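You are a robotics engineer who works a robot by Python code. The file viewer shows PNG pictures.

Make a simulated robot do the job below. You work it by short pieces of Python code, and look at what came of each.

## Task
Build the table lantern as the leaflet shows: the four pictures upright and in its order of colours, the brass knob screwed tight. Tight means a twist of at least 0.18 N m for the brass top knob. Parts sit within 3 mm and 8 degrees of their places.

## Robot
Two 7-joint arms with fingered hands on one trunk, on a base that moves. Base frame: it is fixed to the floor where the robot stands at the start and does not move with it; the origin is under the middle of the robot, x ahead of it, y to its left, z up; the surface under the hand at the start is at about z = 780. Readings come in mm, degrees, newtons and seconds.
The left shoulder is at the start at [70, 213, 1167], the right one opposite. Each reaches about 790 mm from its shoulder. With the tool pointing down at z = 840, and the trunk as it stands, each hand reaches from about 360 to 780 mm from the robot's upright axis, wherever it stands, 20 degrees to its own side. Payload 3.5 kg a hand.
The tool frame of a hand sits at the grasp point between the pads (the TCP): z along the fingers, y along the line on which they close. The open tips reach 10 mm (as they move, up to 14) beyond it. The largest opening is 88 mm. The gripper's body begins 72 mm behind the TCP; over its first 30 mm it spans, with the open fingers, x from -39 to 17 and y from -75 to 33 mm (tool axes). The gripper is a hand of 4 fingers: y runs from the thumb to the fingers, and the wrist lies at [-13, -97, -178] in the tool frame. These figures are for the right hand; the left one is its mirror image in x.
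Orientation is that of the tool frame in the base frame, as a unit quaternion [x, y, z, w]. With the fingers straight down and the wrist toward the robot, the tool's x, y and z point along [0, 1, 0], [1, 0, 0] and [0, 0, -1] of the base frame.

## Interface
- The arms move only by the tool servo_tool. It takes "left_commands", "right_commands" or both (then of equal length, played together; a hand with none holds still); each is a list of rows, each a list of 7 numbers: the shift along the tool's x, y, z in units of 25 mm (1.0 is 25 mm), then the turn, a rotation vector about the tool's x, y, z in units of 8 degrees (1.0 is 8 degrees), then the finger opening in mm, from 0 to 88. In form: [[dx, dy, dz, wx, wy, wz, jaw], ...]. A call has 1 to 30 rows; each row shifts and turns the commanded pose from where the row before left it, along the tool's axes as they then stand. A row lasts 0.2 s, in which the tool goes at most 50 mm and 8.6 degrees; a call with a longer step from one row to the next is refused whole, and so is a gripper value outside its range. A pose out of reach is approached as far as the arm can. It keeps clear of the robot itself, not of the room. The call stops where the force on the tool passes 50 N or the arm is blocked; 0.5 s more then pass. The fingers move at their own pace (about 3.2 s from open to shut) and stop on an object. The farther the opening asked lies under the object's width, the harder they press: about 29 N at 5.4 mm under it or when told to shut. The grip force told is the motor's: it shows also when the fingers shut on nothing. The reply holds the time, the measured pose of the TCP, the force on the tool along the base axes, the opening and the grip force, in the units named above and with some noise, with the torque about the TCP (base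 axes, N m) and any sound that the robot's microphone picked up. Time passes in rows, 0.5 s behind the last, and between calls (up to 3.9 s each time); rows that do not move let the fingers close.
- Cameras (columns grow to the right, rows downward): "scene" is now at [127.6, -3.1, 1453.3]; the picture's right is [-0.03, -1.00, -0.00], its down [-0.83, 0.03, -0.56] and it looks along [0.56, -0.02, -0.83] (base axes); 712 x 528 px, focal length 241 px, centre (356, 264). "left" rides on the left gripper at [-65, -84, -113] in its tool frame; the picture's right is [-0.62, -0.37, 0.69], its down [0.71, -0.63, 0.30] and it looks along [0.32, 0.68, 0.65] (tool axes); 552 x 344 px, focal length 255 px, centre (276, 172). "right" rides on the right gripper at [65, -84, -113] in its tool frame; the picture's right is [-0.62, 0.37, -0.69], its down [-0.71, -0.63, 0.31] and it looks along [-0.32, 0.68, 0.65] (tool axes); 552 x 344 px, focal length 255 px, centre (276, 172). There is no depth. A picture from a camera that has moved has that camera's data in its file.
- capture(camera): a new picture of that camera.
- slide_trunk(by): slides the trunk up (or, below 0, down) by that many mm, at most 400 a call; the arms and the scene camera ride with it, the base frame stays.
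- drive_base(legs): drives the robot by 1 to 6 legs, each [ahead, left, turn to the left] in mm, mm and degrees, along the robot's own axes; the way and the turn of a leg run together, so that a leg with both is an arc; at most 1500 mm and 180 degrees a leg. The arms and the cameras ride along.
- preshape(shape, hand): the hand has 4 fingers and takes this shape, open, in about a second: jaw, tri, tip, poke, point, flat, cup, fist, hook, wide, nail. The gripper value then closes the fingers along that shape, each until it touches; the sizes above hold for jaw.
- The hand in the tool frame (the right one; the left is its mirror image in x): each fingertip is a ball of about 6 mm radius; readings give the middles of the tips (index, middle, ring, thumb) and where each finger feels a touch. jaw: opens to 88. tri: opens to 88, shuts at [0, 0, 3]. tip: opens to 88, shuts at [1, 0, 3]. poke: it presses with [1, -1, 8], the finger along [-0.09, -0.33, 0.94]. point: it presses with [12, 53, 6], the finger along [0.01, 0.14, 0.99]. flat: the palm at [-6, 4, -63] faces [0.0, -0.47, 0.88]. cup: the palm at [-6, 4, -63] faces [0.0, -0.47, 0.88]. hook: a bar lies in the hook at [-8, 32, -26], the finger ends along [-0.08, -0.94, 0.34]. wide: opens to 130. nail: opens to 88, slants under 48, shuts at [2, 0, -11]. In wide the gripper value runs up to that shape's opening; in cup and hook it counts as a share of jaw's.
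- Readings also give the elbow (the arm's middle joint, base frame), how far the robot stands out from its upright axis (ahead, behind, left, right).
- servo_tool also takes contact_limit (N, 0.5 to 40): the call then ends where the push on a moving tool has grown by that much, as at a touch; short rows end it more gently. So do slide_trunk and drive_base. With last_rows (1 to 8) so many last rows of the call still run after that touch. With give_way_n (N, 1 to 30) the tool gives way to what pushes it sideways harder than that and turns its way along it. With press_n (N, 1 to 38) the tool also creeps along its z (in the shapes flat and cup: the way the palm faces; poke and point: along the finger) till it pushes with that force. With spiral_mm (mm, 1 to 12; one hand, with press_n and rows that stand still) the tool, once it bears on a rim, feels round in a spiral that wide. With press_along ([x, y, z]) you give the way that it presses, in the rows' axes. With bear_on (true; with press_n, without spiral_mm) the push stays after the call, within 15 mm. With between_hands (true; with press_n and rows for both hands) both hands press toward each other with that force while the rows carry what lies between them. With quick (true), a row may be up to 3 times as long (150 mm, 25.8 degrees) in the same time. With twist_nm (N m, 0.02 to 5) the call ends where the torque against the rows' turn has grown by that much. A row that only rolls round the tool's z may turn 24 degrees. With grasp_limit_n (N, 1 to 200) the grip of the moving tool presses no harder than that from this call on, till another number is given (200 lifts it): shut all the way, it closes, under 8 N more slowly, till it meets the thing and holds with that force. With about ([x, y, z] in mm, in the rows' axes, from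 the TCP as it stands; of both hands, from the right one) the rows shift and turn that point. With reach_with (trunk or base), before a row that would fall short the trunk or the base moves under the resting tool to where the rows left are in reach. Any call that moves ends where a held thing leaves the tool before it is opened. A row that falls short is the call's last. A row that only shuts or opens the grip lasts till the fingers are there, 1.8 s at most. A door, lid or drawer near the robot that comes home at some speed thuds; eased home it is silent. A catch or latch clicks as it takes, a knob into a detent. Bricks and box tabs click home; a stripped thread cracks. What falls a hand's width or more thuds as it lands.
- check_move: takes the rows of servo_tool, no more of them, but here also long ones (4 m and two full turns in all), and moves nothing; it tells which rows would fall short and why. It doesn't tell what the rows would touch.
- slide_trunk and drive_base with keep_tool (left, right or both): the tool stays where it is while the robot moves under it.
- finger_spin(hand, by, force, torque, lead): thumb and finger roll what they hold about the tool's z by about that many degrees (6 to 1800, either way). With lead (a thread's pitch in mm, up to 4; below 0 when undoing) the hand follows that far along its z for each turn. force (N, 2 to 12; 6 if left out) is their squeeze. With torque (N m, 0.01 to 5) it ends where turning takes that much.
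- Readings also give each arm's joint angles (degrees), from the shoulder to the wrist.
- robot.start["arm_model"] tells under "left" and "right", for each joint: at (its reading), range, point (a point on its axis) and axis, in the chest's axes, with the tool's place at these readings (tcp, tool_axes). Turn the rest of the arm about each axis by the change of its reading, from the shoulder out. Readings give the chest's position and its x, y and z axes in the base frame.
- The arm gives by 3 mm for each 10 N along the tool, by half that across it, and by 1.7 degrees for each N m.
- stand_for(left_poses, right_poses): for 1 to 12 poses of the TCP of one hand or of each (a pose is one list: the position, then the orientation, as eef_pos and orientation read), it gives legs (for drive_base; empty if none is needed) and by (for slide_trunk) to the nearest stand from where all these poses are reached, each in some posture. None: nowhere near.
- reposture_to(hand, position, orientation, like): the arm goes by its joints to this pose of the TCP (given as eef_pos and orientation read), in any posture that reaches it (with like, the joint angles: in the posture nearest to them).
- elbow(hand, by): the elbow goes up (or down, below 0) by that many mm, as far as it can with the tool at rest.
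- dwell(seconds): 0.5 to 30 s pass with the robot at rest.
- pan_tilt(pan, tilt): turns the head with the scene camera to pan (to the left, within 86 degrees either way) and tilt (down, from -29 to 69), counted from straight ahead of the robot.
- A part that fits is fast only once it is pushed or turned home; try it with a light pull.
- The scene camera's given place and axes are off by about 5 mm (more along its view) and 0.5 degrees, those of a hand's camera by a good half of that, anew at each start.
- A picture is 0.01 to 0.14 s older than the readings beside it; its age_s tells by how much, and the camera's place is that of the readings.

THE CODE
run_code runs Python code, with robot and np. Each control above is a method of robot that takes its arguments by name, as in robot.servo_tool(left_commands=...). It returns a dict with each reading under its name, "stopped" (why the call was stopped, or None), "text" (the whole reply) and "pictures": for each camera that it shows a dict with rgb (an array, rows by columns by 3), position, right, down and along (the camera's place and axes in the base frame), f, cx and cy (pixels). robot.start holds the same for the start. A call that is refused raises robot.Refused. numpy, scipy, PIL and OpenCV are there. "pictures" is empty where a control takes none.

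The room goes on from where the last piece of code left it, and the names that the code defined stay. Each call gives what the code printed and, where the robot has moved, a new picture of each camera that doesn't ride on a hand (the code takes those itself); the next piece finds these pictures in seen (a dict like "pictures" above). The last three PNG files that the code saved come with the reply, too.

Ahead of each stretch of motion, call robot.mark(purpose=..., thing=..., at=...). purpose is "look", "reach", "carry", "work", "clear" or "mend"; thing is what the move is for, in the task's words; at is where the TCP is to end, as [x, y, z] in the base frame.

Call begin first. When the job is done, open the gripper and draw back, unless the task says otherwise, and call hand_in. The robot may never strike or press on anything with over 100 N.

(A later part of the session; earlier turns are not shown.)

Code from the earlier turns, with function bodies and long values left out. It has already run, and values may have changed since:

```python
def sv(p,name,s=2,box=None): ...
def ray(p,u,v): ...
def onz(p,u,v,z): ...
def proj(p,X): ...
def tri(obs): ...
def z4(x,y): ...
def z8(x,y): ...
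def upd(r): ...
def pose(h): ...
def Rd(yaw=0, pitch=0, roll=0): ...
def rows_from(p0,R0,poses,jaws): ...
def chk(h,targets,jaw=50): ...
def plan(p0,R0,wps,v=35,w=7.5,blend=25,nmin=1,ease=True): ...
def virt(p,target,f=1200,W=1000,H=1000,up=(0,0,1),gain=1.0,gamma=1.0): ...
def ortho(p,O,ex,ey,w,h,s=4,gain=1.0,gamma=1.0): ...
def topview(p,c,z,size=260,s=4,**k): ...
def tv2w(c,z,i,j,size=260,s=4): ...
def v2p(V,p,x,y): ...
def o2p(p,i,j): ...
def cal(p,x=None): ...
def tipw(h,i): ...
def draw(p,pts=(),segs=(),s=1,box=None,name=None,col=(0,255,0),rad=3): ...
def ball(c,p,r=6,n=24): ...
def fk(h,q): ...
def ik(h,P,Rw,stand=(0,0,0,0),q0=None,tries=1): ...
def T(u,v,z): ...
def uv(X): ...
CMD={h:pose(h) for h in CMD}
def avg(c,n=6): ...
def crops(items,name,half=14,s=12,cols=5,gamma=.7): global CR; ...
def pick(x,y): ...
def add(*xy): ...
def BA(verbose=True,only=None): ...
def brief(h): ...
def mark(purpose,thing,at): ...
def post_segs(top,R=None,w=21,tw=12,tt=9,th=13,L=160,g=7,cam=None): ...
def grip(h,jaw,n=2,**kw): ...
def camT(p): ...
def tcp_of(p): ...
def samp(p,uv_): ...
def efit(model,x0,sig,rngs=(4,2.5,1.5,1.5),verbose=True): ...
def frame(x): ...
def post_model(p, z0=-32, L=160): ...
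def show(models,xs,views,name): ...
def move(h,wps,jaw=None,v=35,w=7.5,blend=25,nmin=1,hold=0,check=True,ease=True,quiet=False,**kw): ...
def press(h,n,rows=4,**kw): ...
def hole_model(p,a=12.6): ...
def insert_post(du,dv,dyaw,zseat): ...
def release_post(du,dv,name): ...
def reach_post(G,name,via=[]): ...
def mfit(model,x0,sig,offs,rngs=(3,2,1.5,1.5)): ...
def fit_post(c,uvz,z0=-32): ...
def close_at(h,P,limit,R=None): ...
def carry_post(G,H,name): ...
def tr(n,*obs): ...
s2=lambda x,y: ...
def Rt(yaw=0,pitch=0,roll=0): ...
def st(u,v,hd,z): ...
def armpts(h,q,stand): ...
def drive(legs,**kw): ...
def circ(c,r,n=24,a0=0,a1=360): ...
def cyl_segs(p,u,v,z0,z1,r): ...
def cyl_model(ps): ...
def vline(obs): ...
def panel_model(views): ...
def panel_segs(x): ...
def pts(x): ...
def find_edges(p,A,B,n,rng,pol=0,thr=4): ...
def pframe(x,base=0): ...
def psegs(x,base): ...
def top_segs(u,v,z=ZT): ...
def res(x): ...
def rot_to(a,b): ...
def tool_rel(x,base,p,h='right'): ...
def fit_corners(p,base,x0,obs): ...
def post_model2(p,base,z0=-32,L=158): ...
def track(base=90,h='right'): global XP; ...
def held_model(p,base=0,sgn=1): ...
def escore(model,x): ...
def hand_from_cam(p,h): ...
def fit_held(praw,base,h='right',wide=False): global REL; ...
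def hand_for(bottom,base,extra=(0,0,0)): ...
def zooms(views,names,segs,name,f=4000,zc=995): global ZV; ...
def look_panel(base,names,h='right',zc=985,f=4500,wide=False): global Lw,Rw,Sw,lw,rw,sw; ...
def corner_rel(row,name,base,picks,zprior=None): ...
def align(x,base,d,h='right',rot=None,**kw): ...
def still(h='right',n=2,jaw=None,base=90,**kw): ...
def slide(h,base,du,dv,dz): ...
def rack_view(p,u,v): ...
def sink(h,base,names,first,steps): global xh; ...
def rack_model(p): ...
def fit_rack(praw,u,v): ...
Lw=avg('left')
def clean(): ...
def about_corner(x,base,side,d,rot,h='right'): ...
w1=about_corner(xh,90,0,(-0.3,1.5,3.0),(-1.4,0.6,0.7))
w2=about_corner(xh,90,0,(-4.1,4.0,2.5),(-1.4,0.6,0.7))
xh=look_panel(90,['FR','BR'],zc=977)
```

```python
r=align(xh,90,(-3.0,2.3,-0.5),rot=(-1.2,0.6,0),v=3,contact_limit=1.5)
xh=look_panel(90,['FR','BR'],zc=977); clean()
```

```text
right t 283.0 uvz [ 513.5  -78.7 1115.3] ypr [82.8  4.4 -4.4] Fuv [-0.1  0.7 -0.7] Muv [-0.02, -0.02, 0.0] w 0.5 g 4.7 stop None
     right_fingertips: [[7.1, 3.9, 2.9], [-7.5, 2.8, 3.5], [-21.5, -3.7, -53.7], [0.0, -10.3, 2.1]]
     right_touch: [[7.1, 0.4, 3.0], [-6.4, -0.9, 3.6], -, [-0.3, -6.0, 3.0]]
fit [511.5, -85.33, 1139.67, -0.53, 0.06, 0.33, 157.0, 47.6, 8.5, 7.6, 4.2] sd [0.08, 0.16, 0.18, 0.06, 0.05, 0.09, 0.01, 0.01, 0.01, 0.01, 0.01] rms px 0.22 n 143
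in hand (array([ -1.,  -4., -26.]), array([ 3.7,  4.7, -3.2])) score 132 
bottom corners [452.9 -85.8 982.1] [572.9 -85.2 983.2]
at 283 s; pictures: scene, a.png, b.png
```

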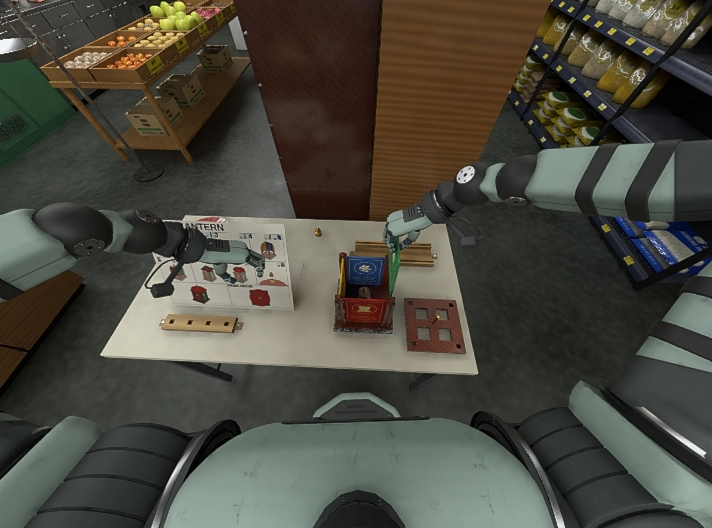

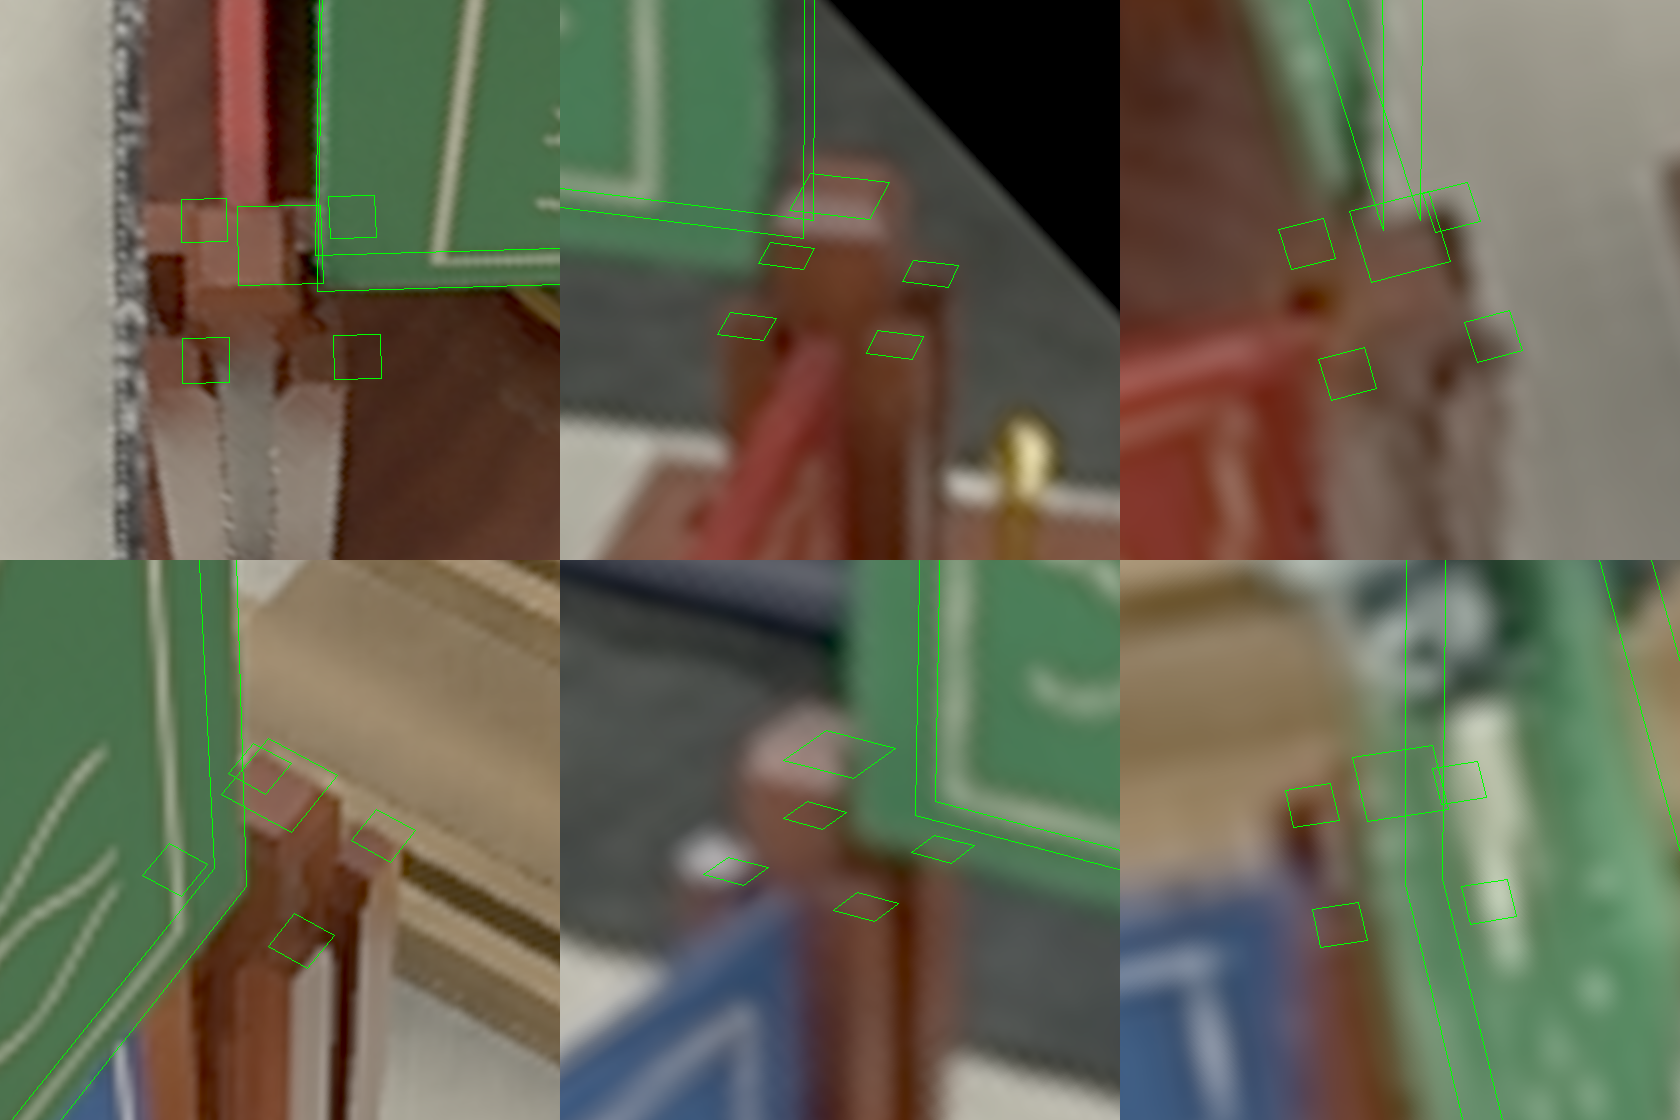

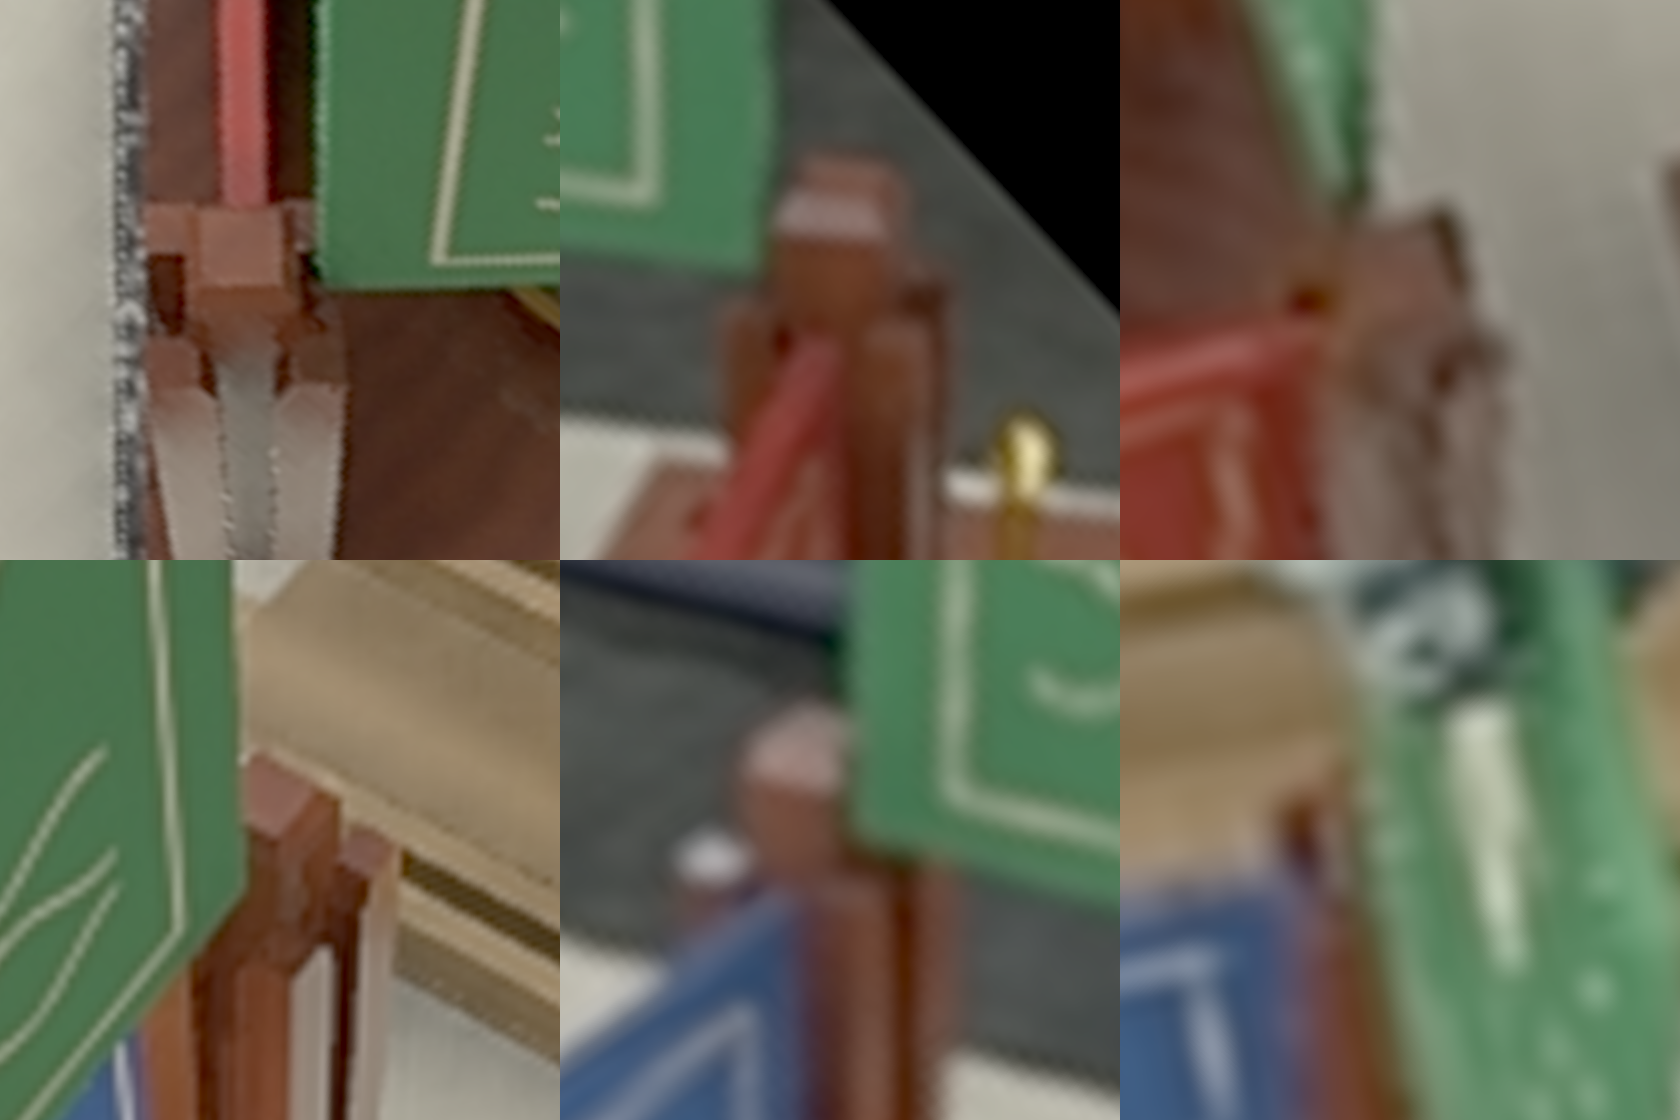

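```python
a=corner_rel(0,'FR',90,[(0,(-38,3),(318,291),-1,'xy',3),(1,(3,-15),(765,275),1,'xy',5),(2,(-15,10),(1350,230),0,'x',8)])
b=corner_rel(1,'BR',90,[(0,(-12,10),(247,886),-1,'xy',4),(1,(-18,-15),(856,835),1,'xy',5),(2,(-18,-5),(1360,860),1,'x',8)])
```

```text
FR corner - tenon top (u,v,z) [  8.4   1.2 -11.2] [-0.2 -0.1 -0.5  0.   0.5  0. ]
BR corner - tenon top (u,v,z) [-6.1  0.9 -9. ] [-0.2 -0.2 -0.1  0.1  0.7  0. ]
at 283 s; pictures: none, as the robot has not moved
```

```python
mark('carry','green picture',T(514,-80,950))
w1=about_corner(xh,90,0,(-1.3,-0.7,-1.5),(-0.5,0,0)); w2=about_corner(xh,90,0,(-1.9,-0.8,-8),(-0.8,0,0))
r=move('right',[w1,w2],v=3,w=1.2,blend=1,contact_limit=1.5)
xh=look_panel(90,['FR','BR'],zc=977); clean()
```

```text
right t 284.3 uvz [ 515.1  -79.7 1112.1] ypr [82.7  4.4 -3.7] Fuv [0.8 1.2 0.5] Muv [-0.03, 0.03, 0.02] w 1.6 g 4.5 stop stopped in row 4 (right hand): the force on the tool changed by as much as was asked; the commanded pose now lies on the row's line, as far along as the tool got
     right_fingertips: [[7.7, 3.7, 3.3], [-6.9, 2.7, 3.7], [-21.5, -3.7, -53.7], [-0.2, -10.5, 1.2]]
     right_touch: [[6.6, -1.3, 2.8], [-7.4, -0.9, 3.0], -, [-1.0, -5.6, 2.6]]
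     stopped in row 4 (right hand): the force on the tool changed by as much as was asked; the commanded pose now lies on the row's line, as far along as the tool got
fit [513.67, -87.27, 1136.61, 0.13, -1.63, 1.39, 157.0, 47.6, 8.5, 7.6, 4.2] sd [0.08, 0.17, 0.19, 0.06, 0.05, 0.09, 0.01, 0.01, 0.01, 0.01, 0.01] rms px 0.23 n 143
in hand (array([ -1.5,  -5.4, -26.5]), array([ 3.8,  2.8, -2.2])) score 131 
bottom corners [453.3 -84.3 979.8] [573.2 -81.3 979.6]
at 284 s; pictures: scene, a.png, b.png
```

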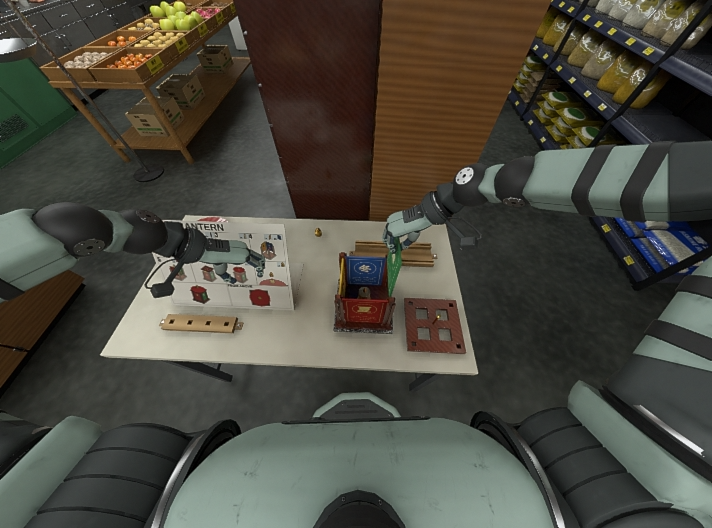

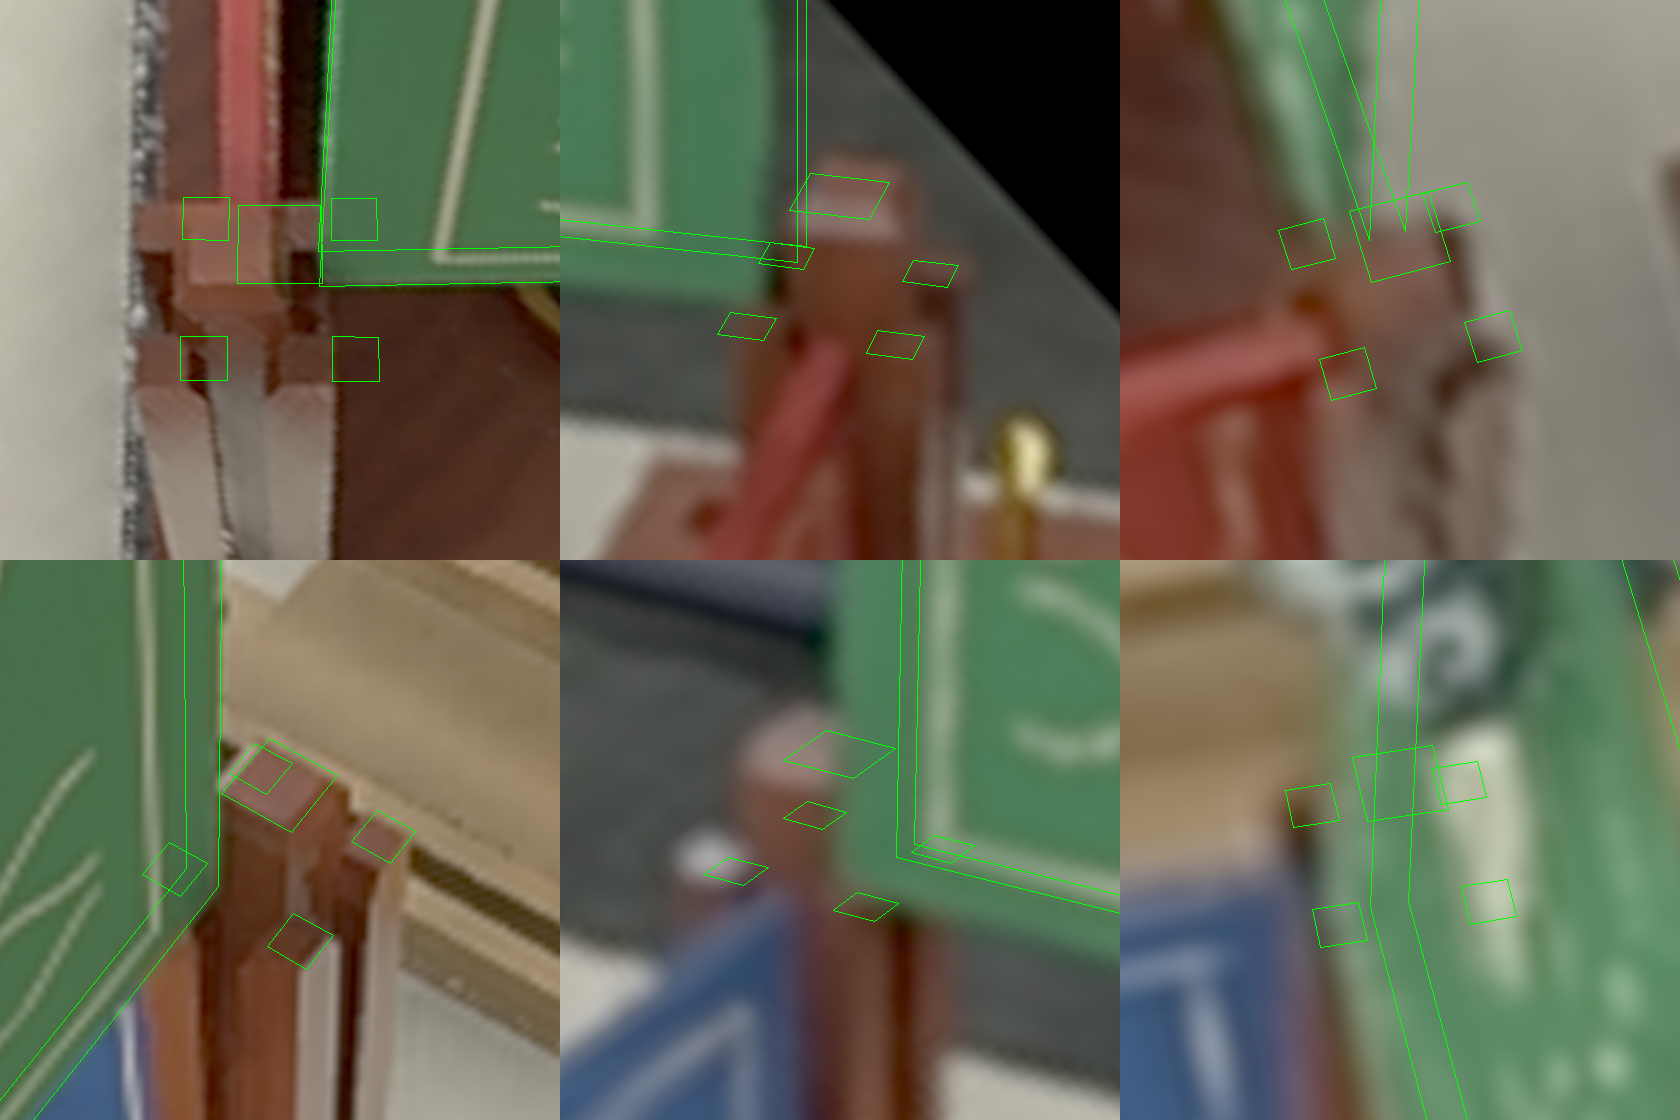

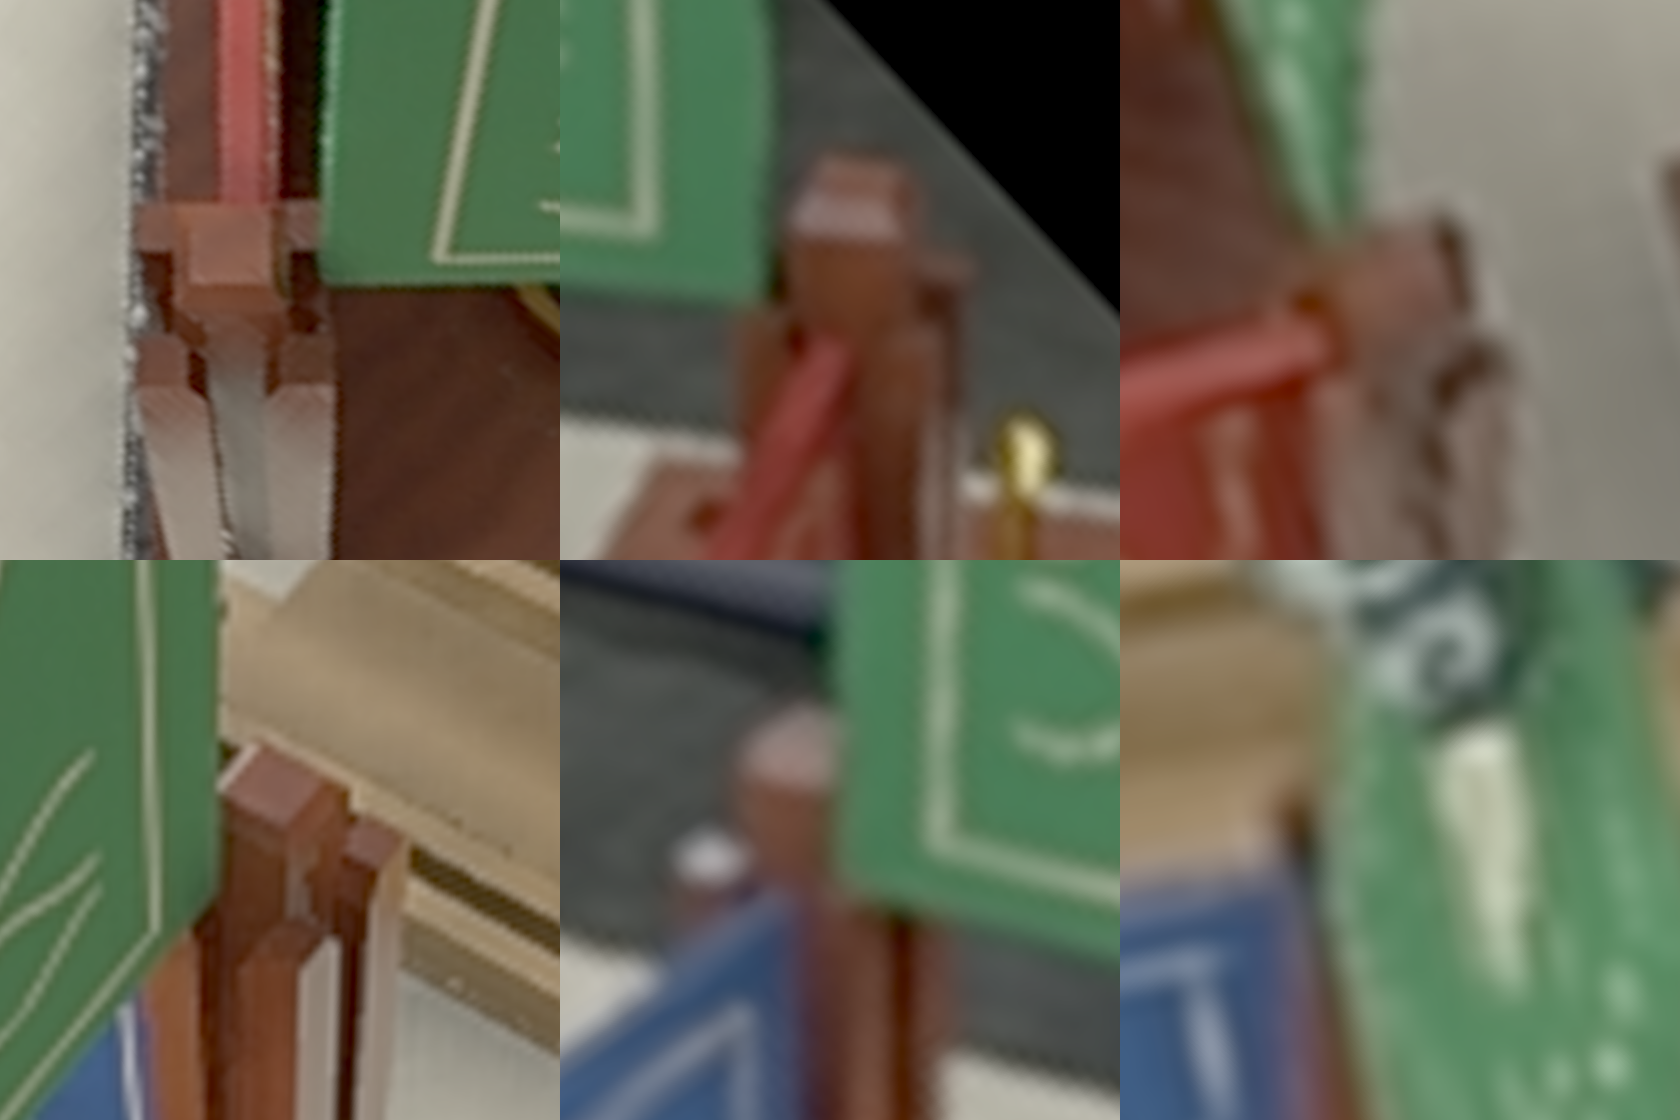

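```python
a=corner_rel(0,'FR',90,[(0,(-48,3),(320,286),-1,'xy',3),(1,(15,-12),(765,305),1,'xy',5),(2,(-8,10),(1335,240),0,'x',8)])
b=corner_rel(1,'BR',90,[(0,(-5,3),(218,887),-1,'xy',4),(1,(-20,-15),(838,882),1,'xy',5),(2,(-18,-5),(1322,880),1,'x',8)])
dv=-(a[1]+b[1])/2
w1=about_corner(xh,90,0,(-0.6,dv*0.8,0.6),(0,-1.2,1.0)); w2=about_corner(xh,90,0,(-0.8,dv,-1.5),(0,-1.2,1.0))
r=move('right',[w1,w2],v=3,w=1.2,blend=1,contact_limit=1.5)
xh=look_panel(90,['FR','BR'],zc=977); clean()
```

```text
FR corner - tenon top (u,v,z) [  9.7   3.1 -13.8] [-0.6 -0.1 -1.2  0.   0.9 -0. ]
BR corner - tenon top (u,v,z) [ -6.8   5.2 -13. ] [-0.1 -0.6  0.2  0.4  0.9  0. ]
right t 285.7 uvz [ 513.3  -80.8 1111.7] ypr [81.8  3.3 -3.7] Fuv [-0.2  0.1 -0.5] Muv [0.02, 0.01, 0.02] w 1.6 g 5.3 stop stopped in row 4 (right hand): the force on the tool changed by as much as was asked; the commanded pose now lies on the row's line, as far along as the tool got
     right_fingertips: [[7.1, 4.1, 3.7], [-6.9, 2.7, 3.7], [-21.5, -3.7, -53.7], [-0.2, -10.5, 1.2]]
     right_touch: [[6.5, -1.5, 2.8], [-7.5, -2.0, 2.7], -, [0.1, -6.3, 3.3]]
     stopped in row 4 (right hand): the force on the tool changed by as much as was asked; the commanded pose now lies on the row's line, as far along as the tool got
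fit [512.89, -89.42, 1136.04, 0.86, -1.43, -0.54, 157.0, 47.6, 8.5, 7.6, 4.2] sd [0.08, 0.17, 0.19, 0.06, 0.05, 0.09, 0.01, 0.01, 0.01, 0.01, 0.01] rms px 0.26 n 143
in hand (array([ -1.6,  -5.9, -26.4]), array([ 4.4,  1.9, -3.2])) score 130 
bottom corners [450.6 -84.9 980. ] [570.5 -86.  978.2]
at 286 s; pictures: scene, a.png, b.png
```

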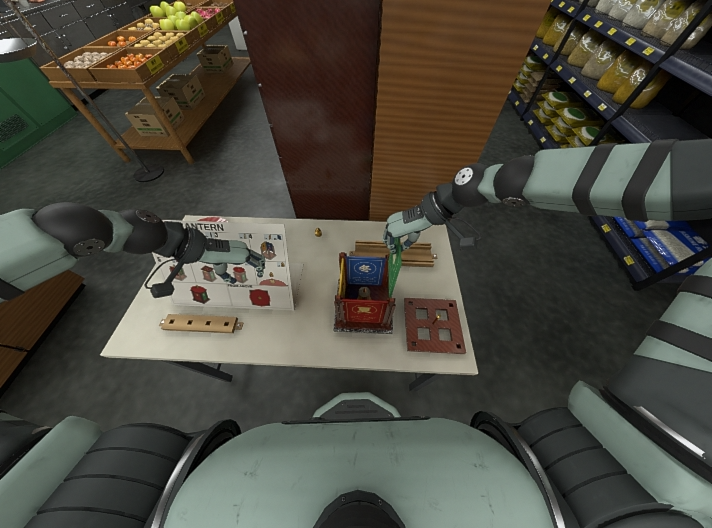

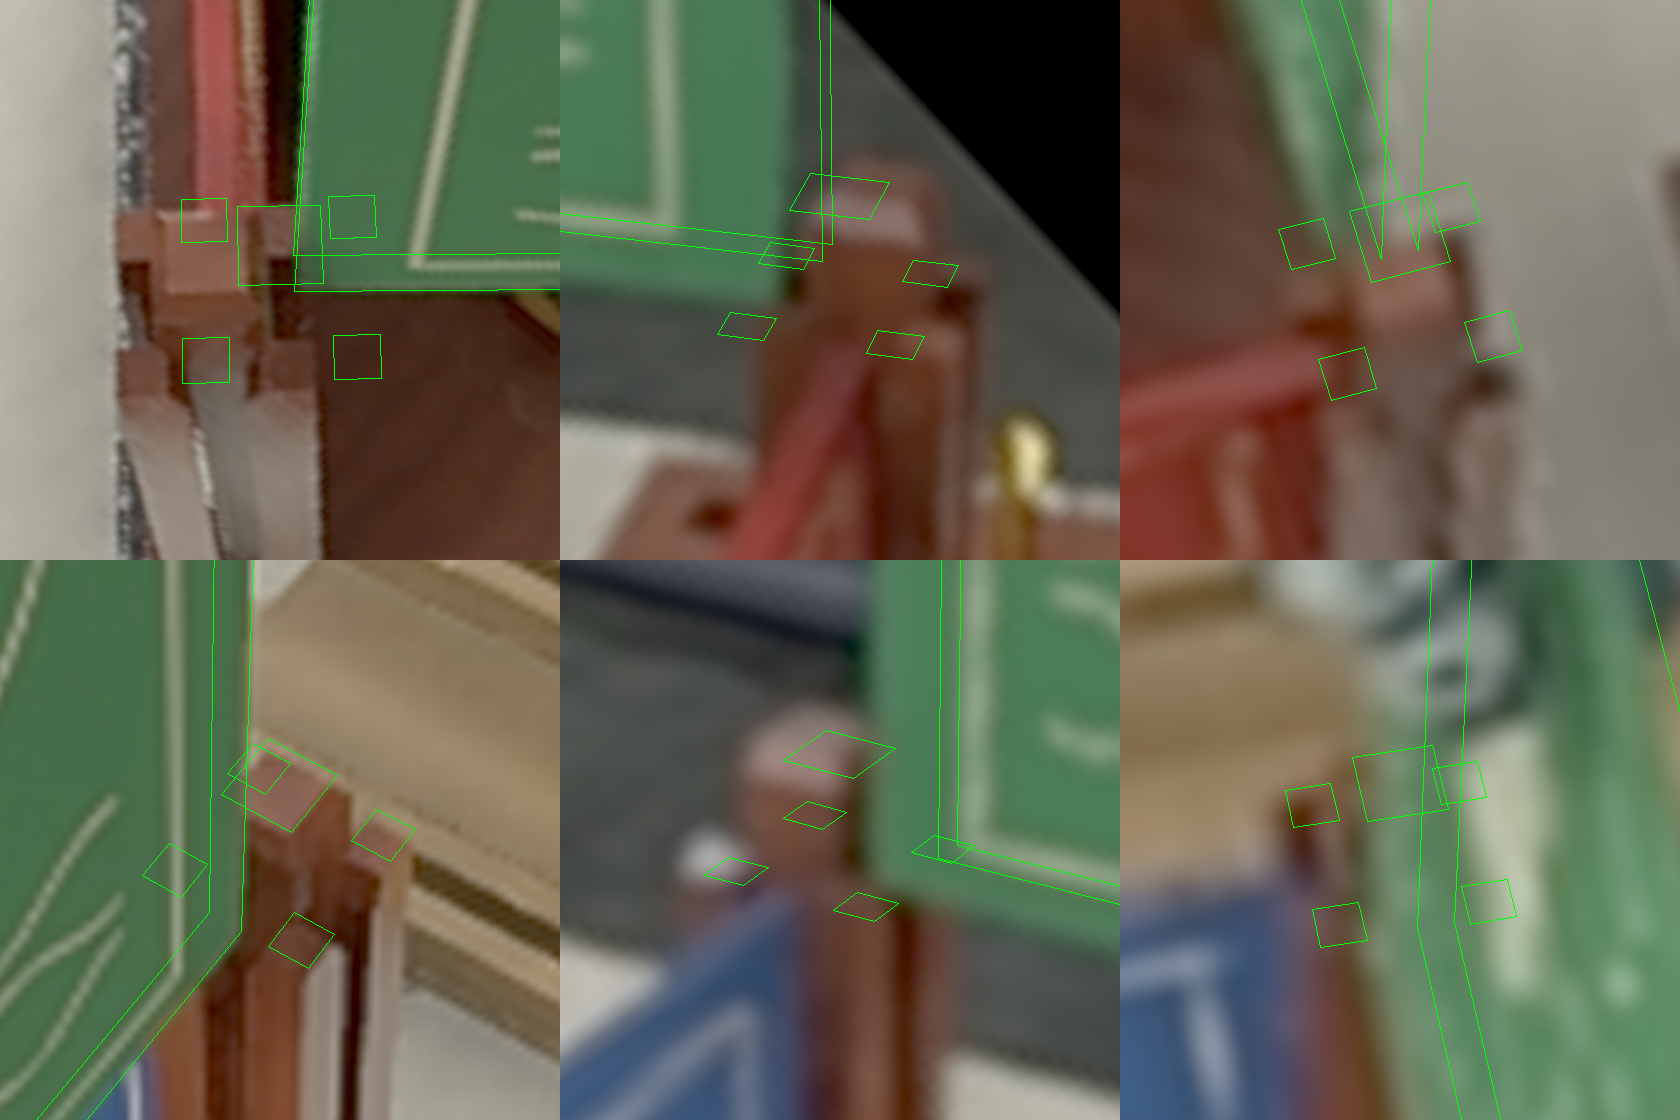

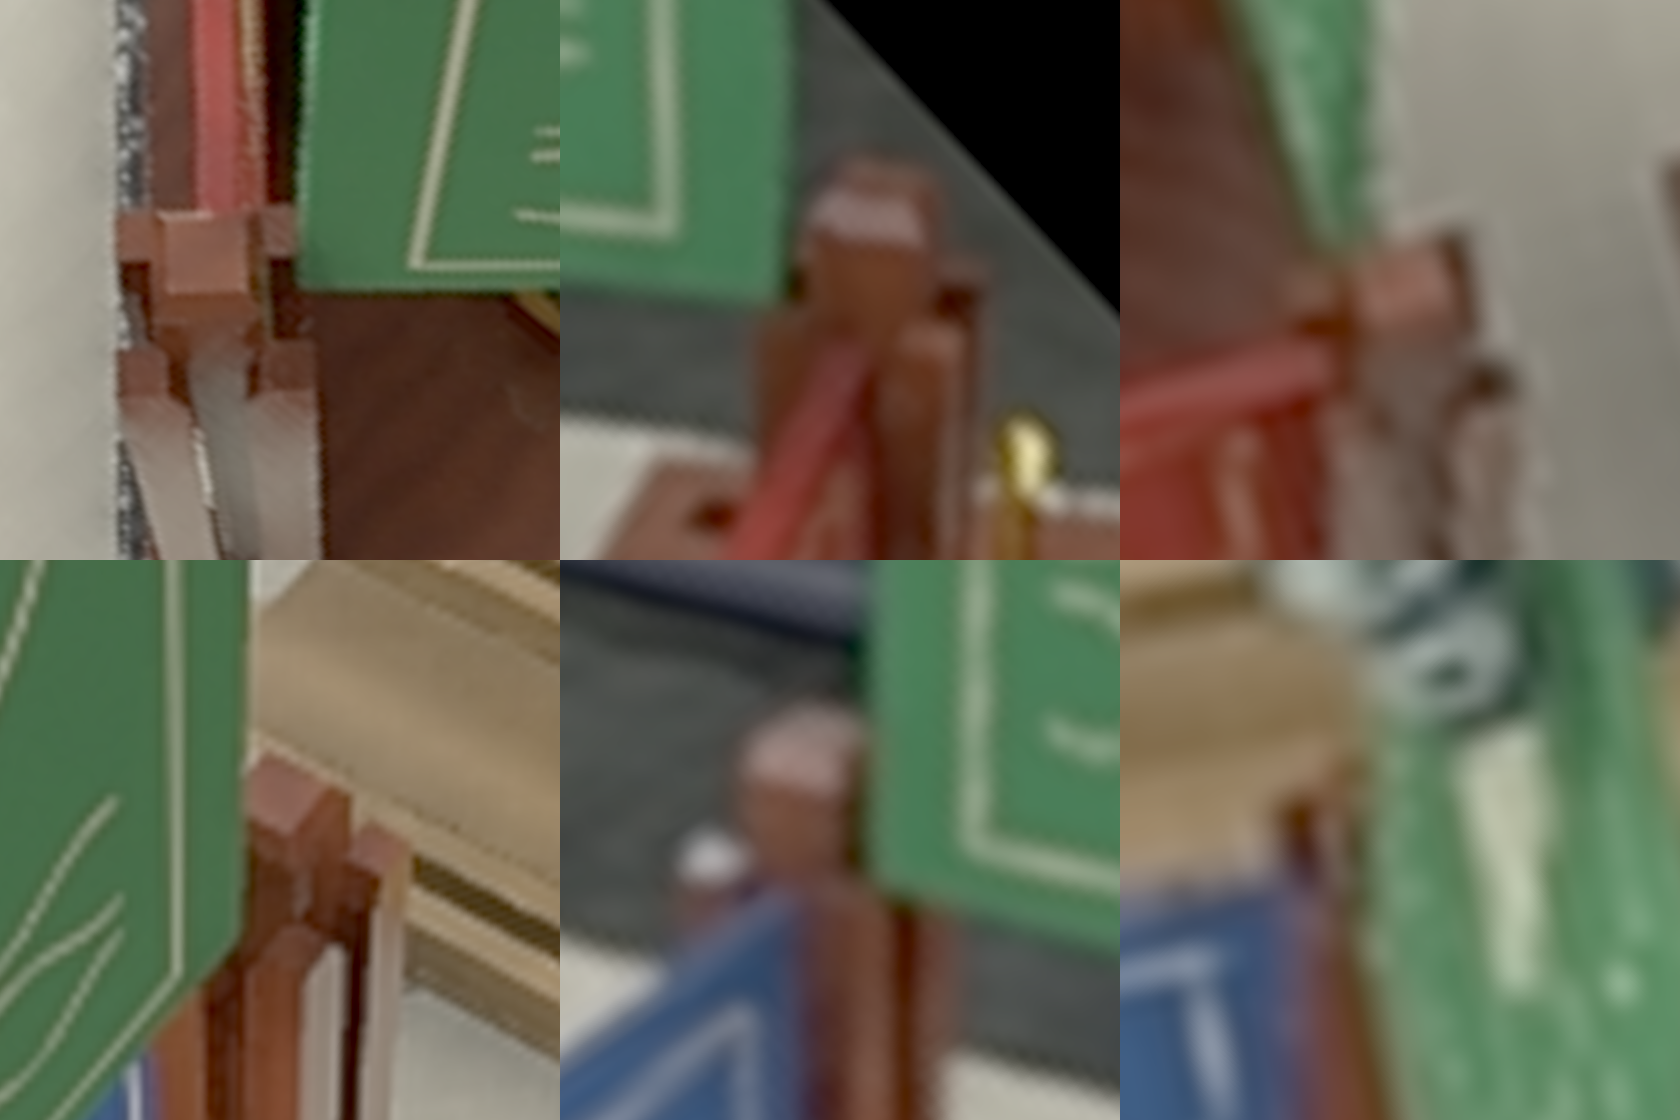

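```python
w1=about_corner(xh,90,0,(0.6,-0.2,2.4),(0,0,0)); w2=about_corner(xh,90,0,(0.8,-1.2,2.4),(0,-0.8,-0.5))
r=move('right',[w1,w2],v=3,w=1.2,blend=1)
xh=look_panel(90,['FR','BR'],zc=977); clean()
```

```text
right t 286.6 uvz [ 513.2  -79.3 1113.2] ypr [82.3  2.9 -3.5] Fuv [-0.5  0.5 -0.1] Muv [0.02, 0.0, 0.0] w 1.2 g 4.9 stop None
     right_fingertips: [[7.1, 4.1, 3.7], [-7.2, 2.9, 4.2], [-21.5, -3.7, -53.7], [-0.2, -10.5, 1.2]]
     right_touch: [[6.6, -1.2, 2.7], [-6.6, -0.9, 4.2], -, [0.5, -5.3, 2.3]]
fit [512.86, -85.76, 1137.0, 0.68, 0.38, 1.05, 157.0, 47.6, 8.5, 7.6, 4.2] sd [0.08, 0.17, 0.19, 0.06, 0.05, 0.09, 0.01, 0.01, 0.01, 0.01, 0.01] rms px 0.26 n 143
in hand (array([ -1.5,  -5.1, -26.1]), array([ 4.2,  3.2, -2. ])) score 129 
bottom corners [451.  -87.9 980.7] [571.  -85.7 979.3]
at 287 s; pictures: scene, a.png, b.png
```

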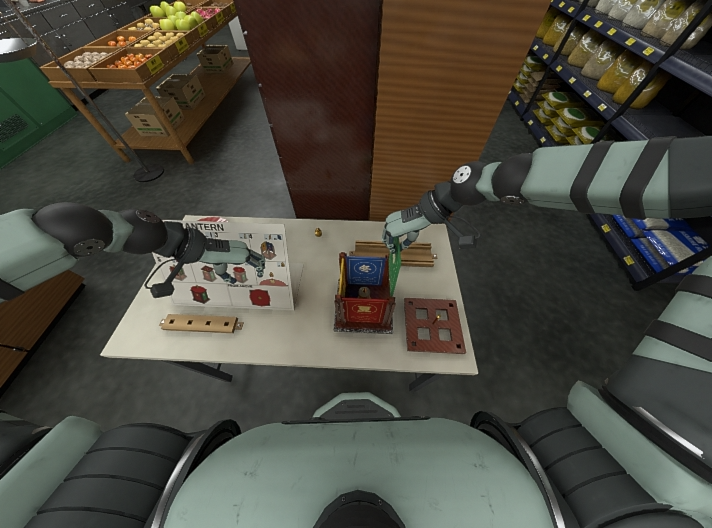

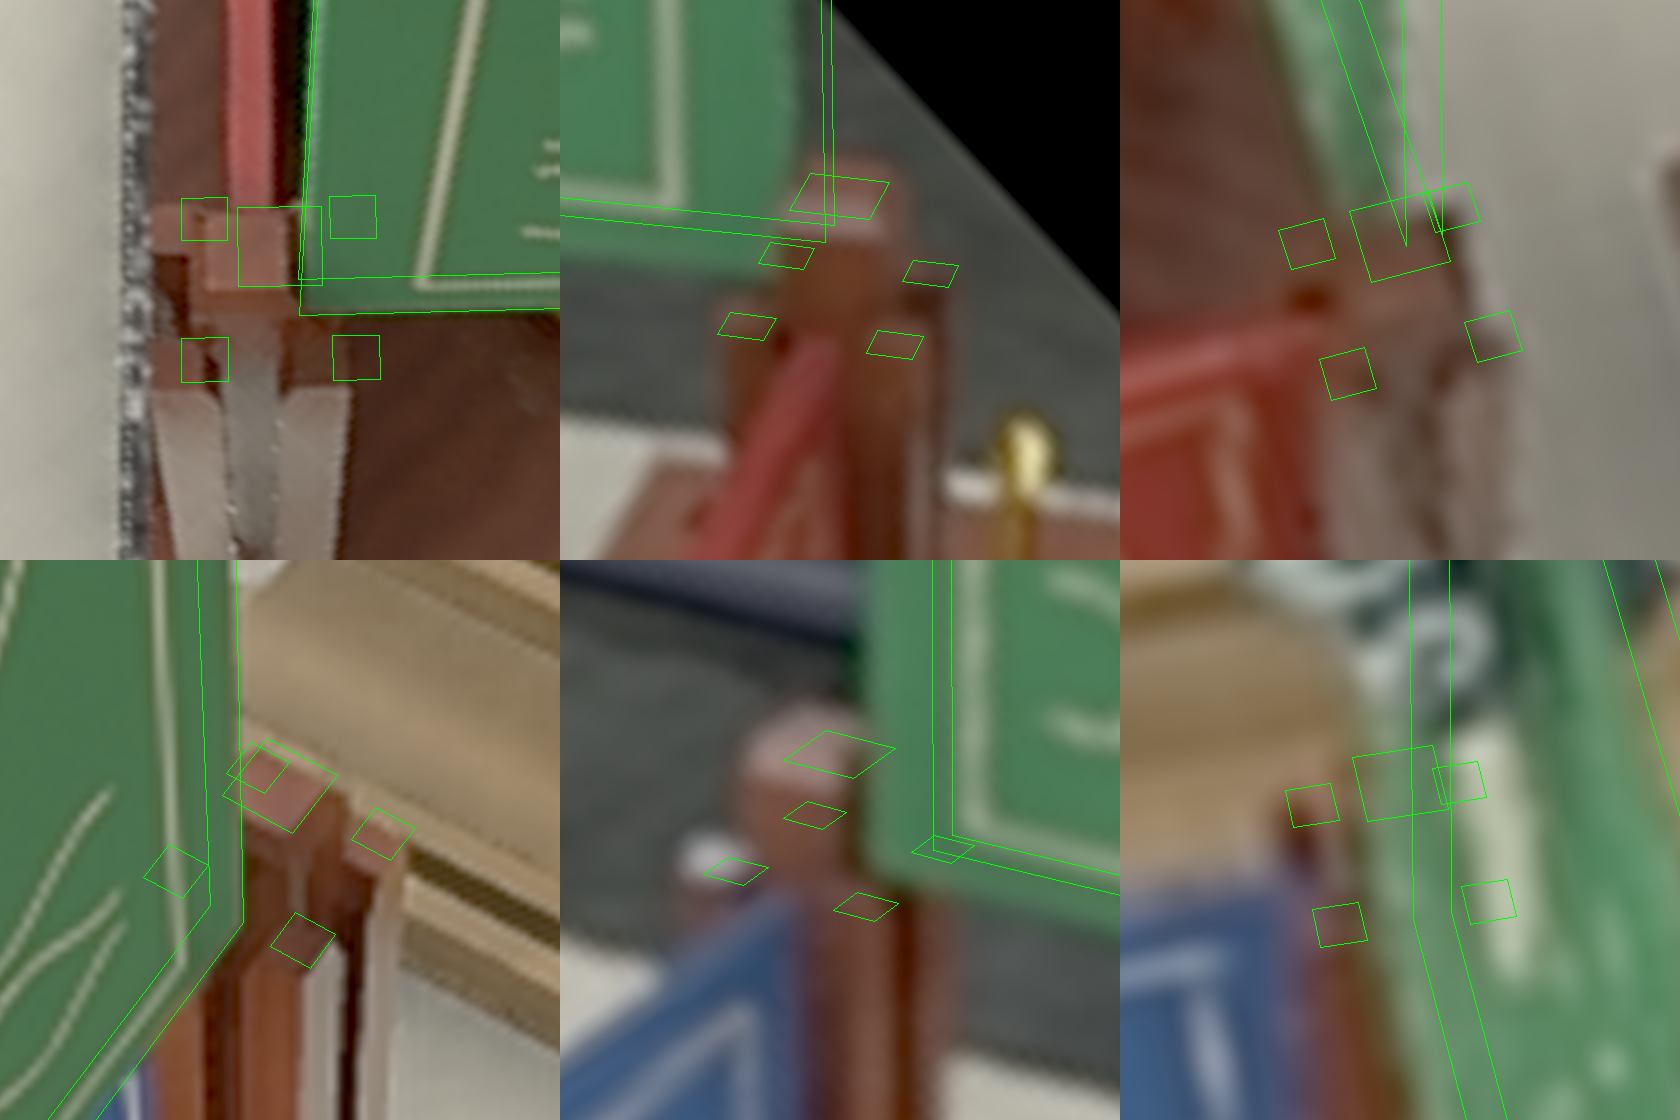

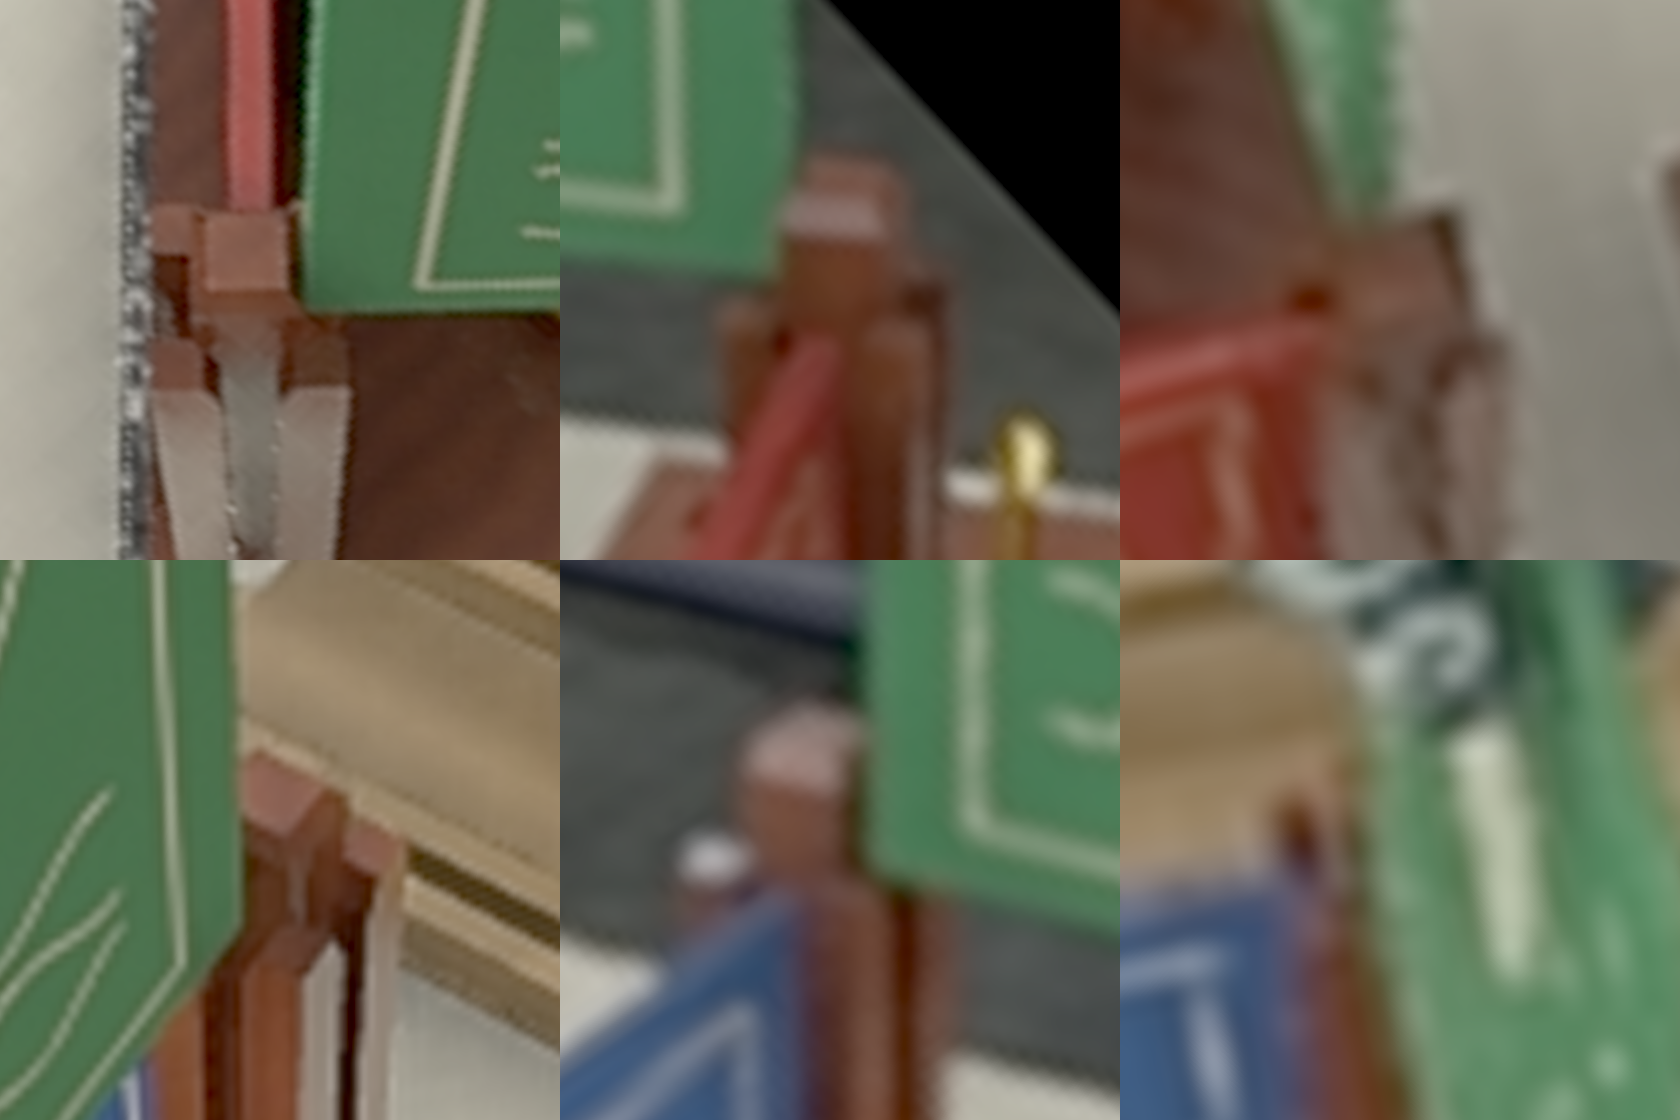

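```python
P0=CMD['right'][0]
r=move('right',[(P0+T(0.7,0,-8),None)],v=4,ease=False,contact_limit=2.5)
xh=look_panel(90,['FR','BR'],zc=977); clean()
```

```text
right t 287.5 uvz [ 514.2  -79.8 1105.2] ypr [82.2  2.9 -3.5] Fuv [-0.2  0.6 -0.9] Muv [0.0, 0.03, -0.02] w 1.2 g 5.2 stop None
     right_fingertips: [[7.1, 4.1, 3.7], [-7.2, 2.9, 4.2], [-21.5, -3.7, -53.7], [-0.2, -10.5, 1.2]]
     right_touch: [[7.2, -0.8, 2.9], [-7.5, -1.3, 4.1], -, [0.1, -6.8, 2.3]]
fit [513.86, -87.49, 1129.72, 1.03, 0.07, 0.91, 157.0, 47.6, 8.5, 7.6, 4.2] sd [0.08, 0.17, 0.19, 0.06, 0.05, 0.09, 0.01, 0.01, 0.01, 0.01, 0.01] rms px 0.22 n 143
in hand (array([ -1.6,  -5.3, -26.2]), array([ 4.6,  2.8, -2.1])) score 133 
bottom corners [451.1 -88.7 973.8] [571.  -86.7 971.7]
at 288 s; pictures: scene, a.png, b.png
```

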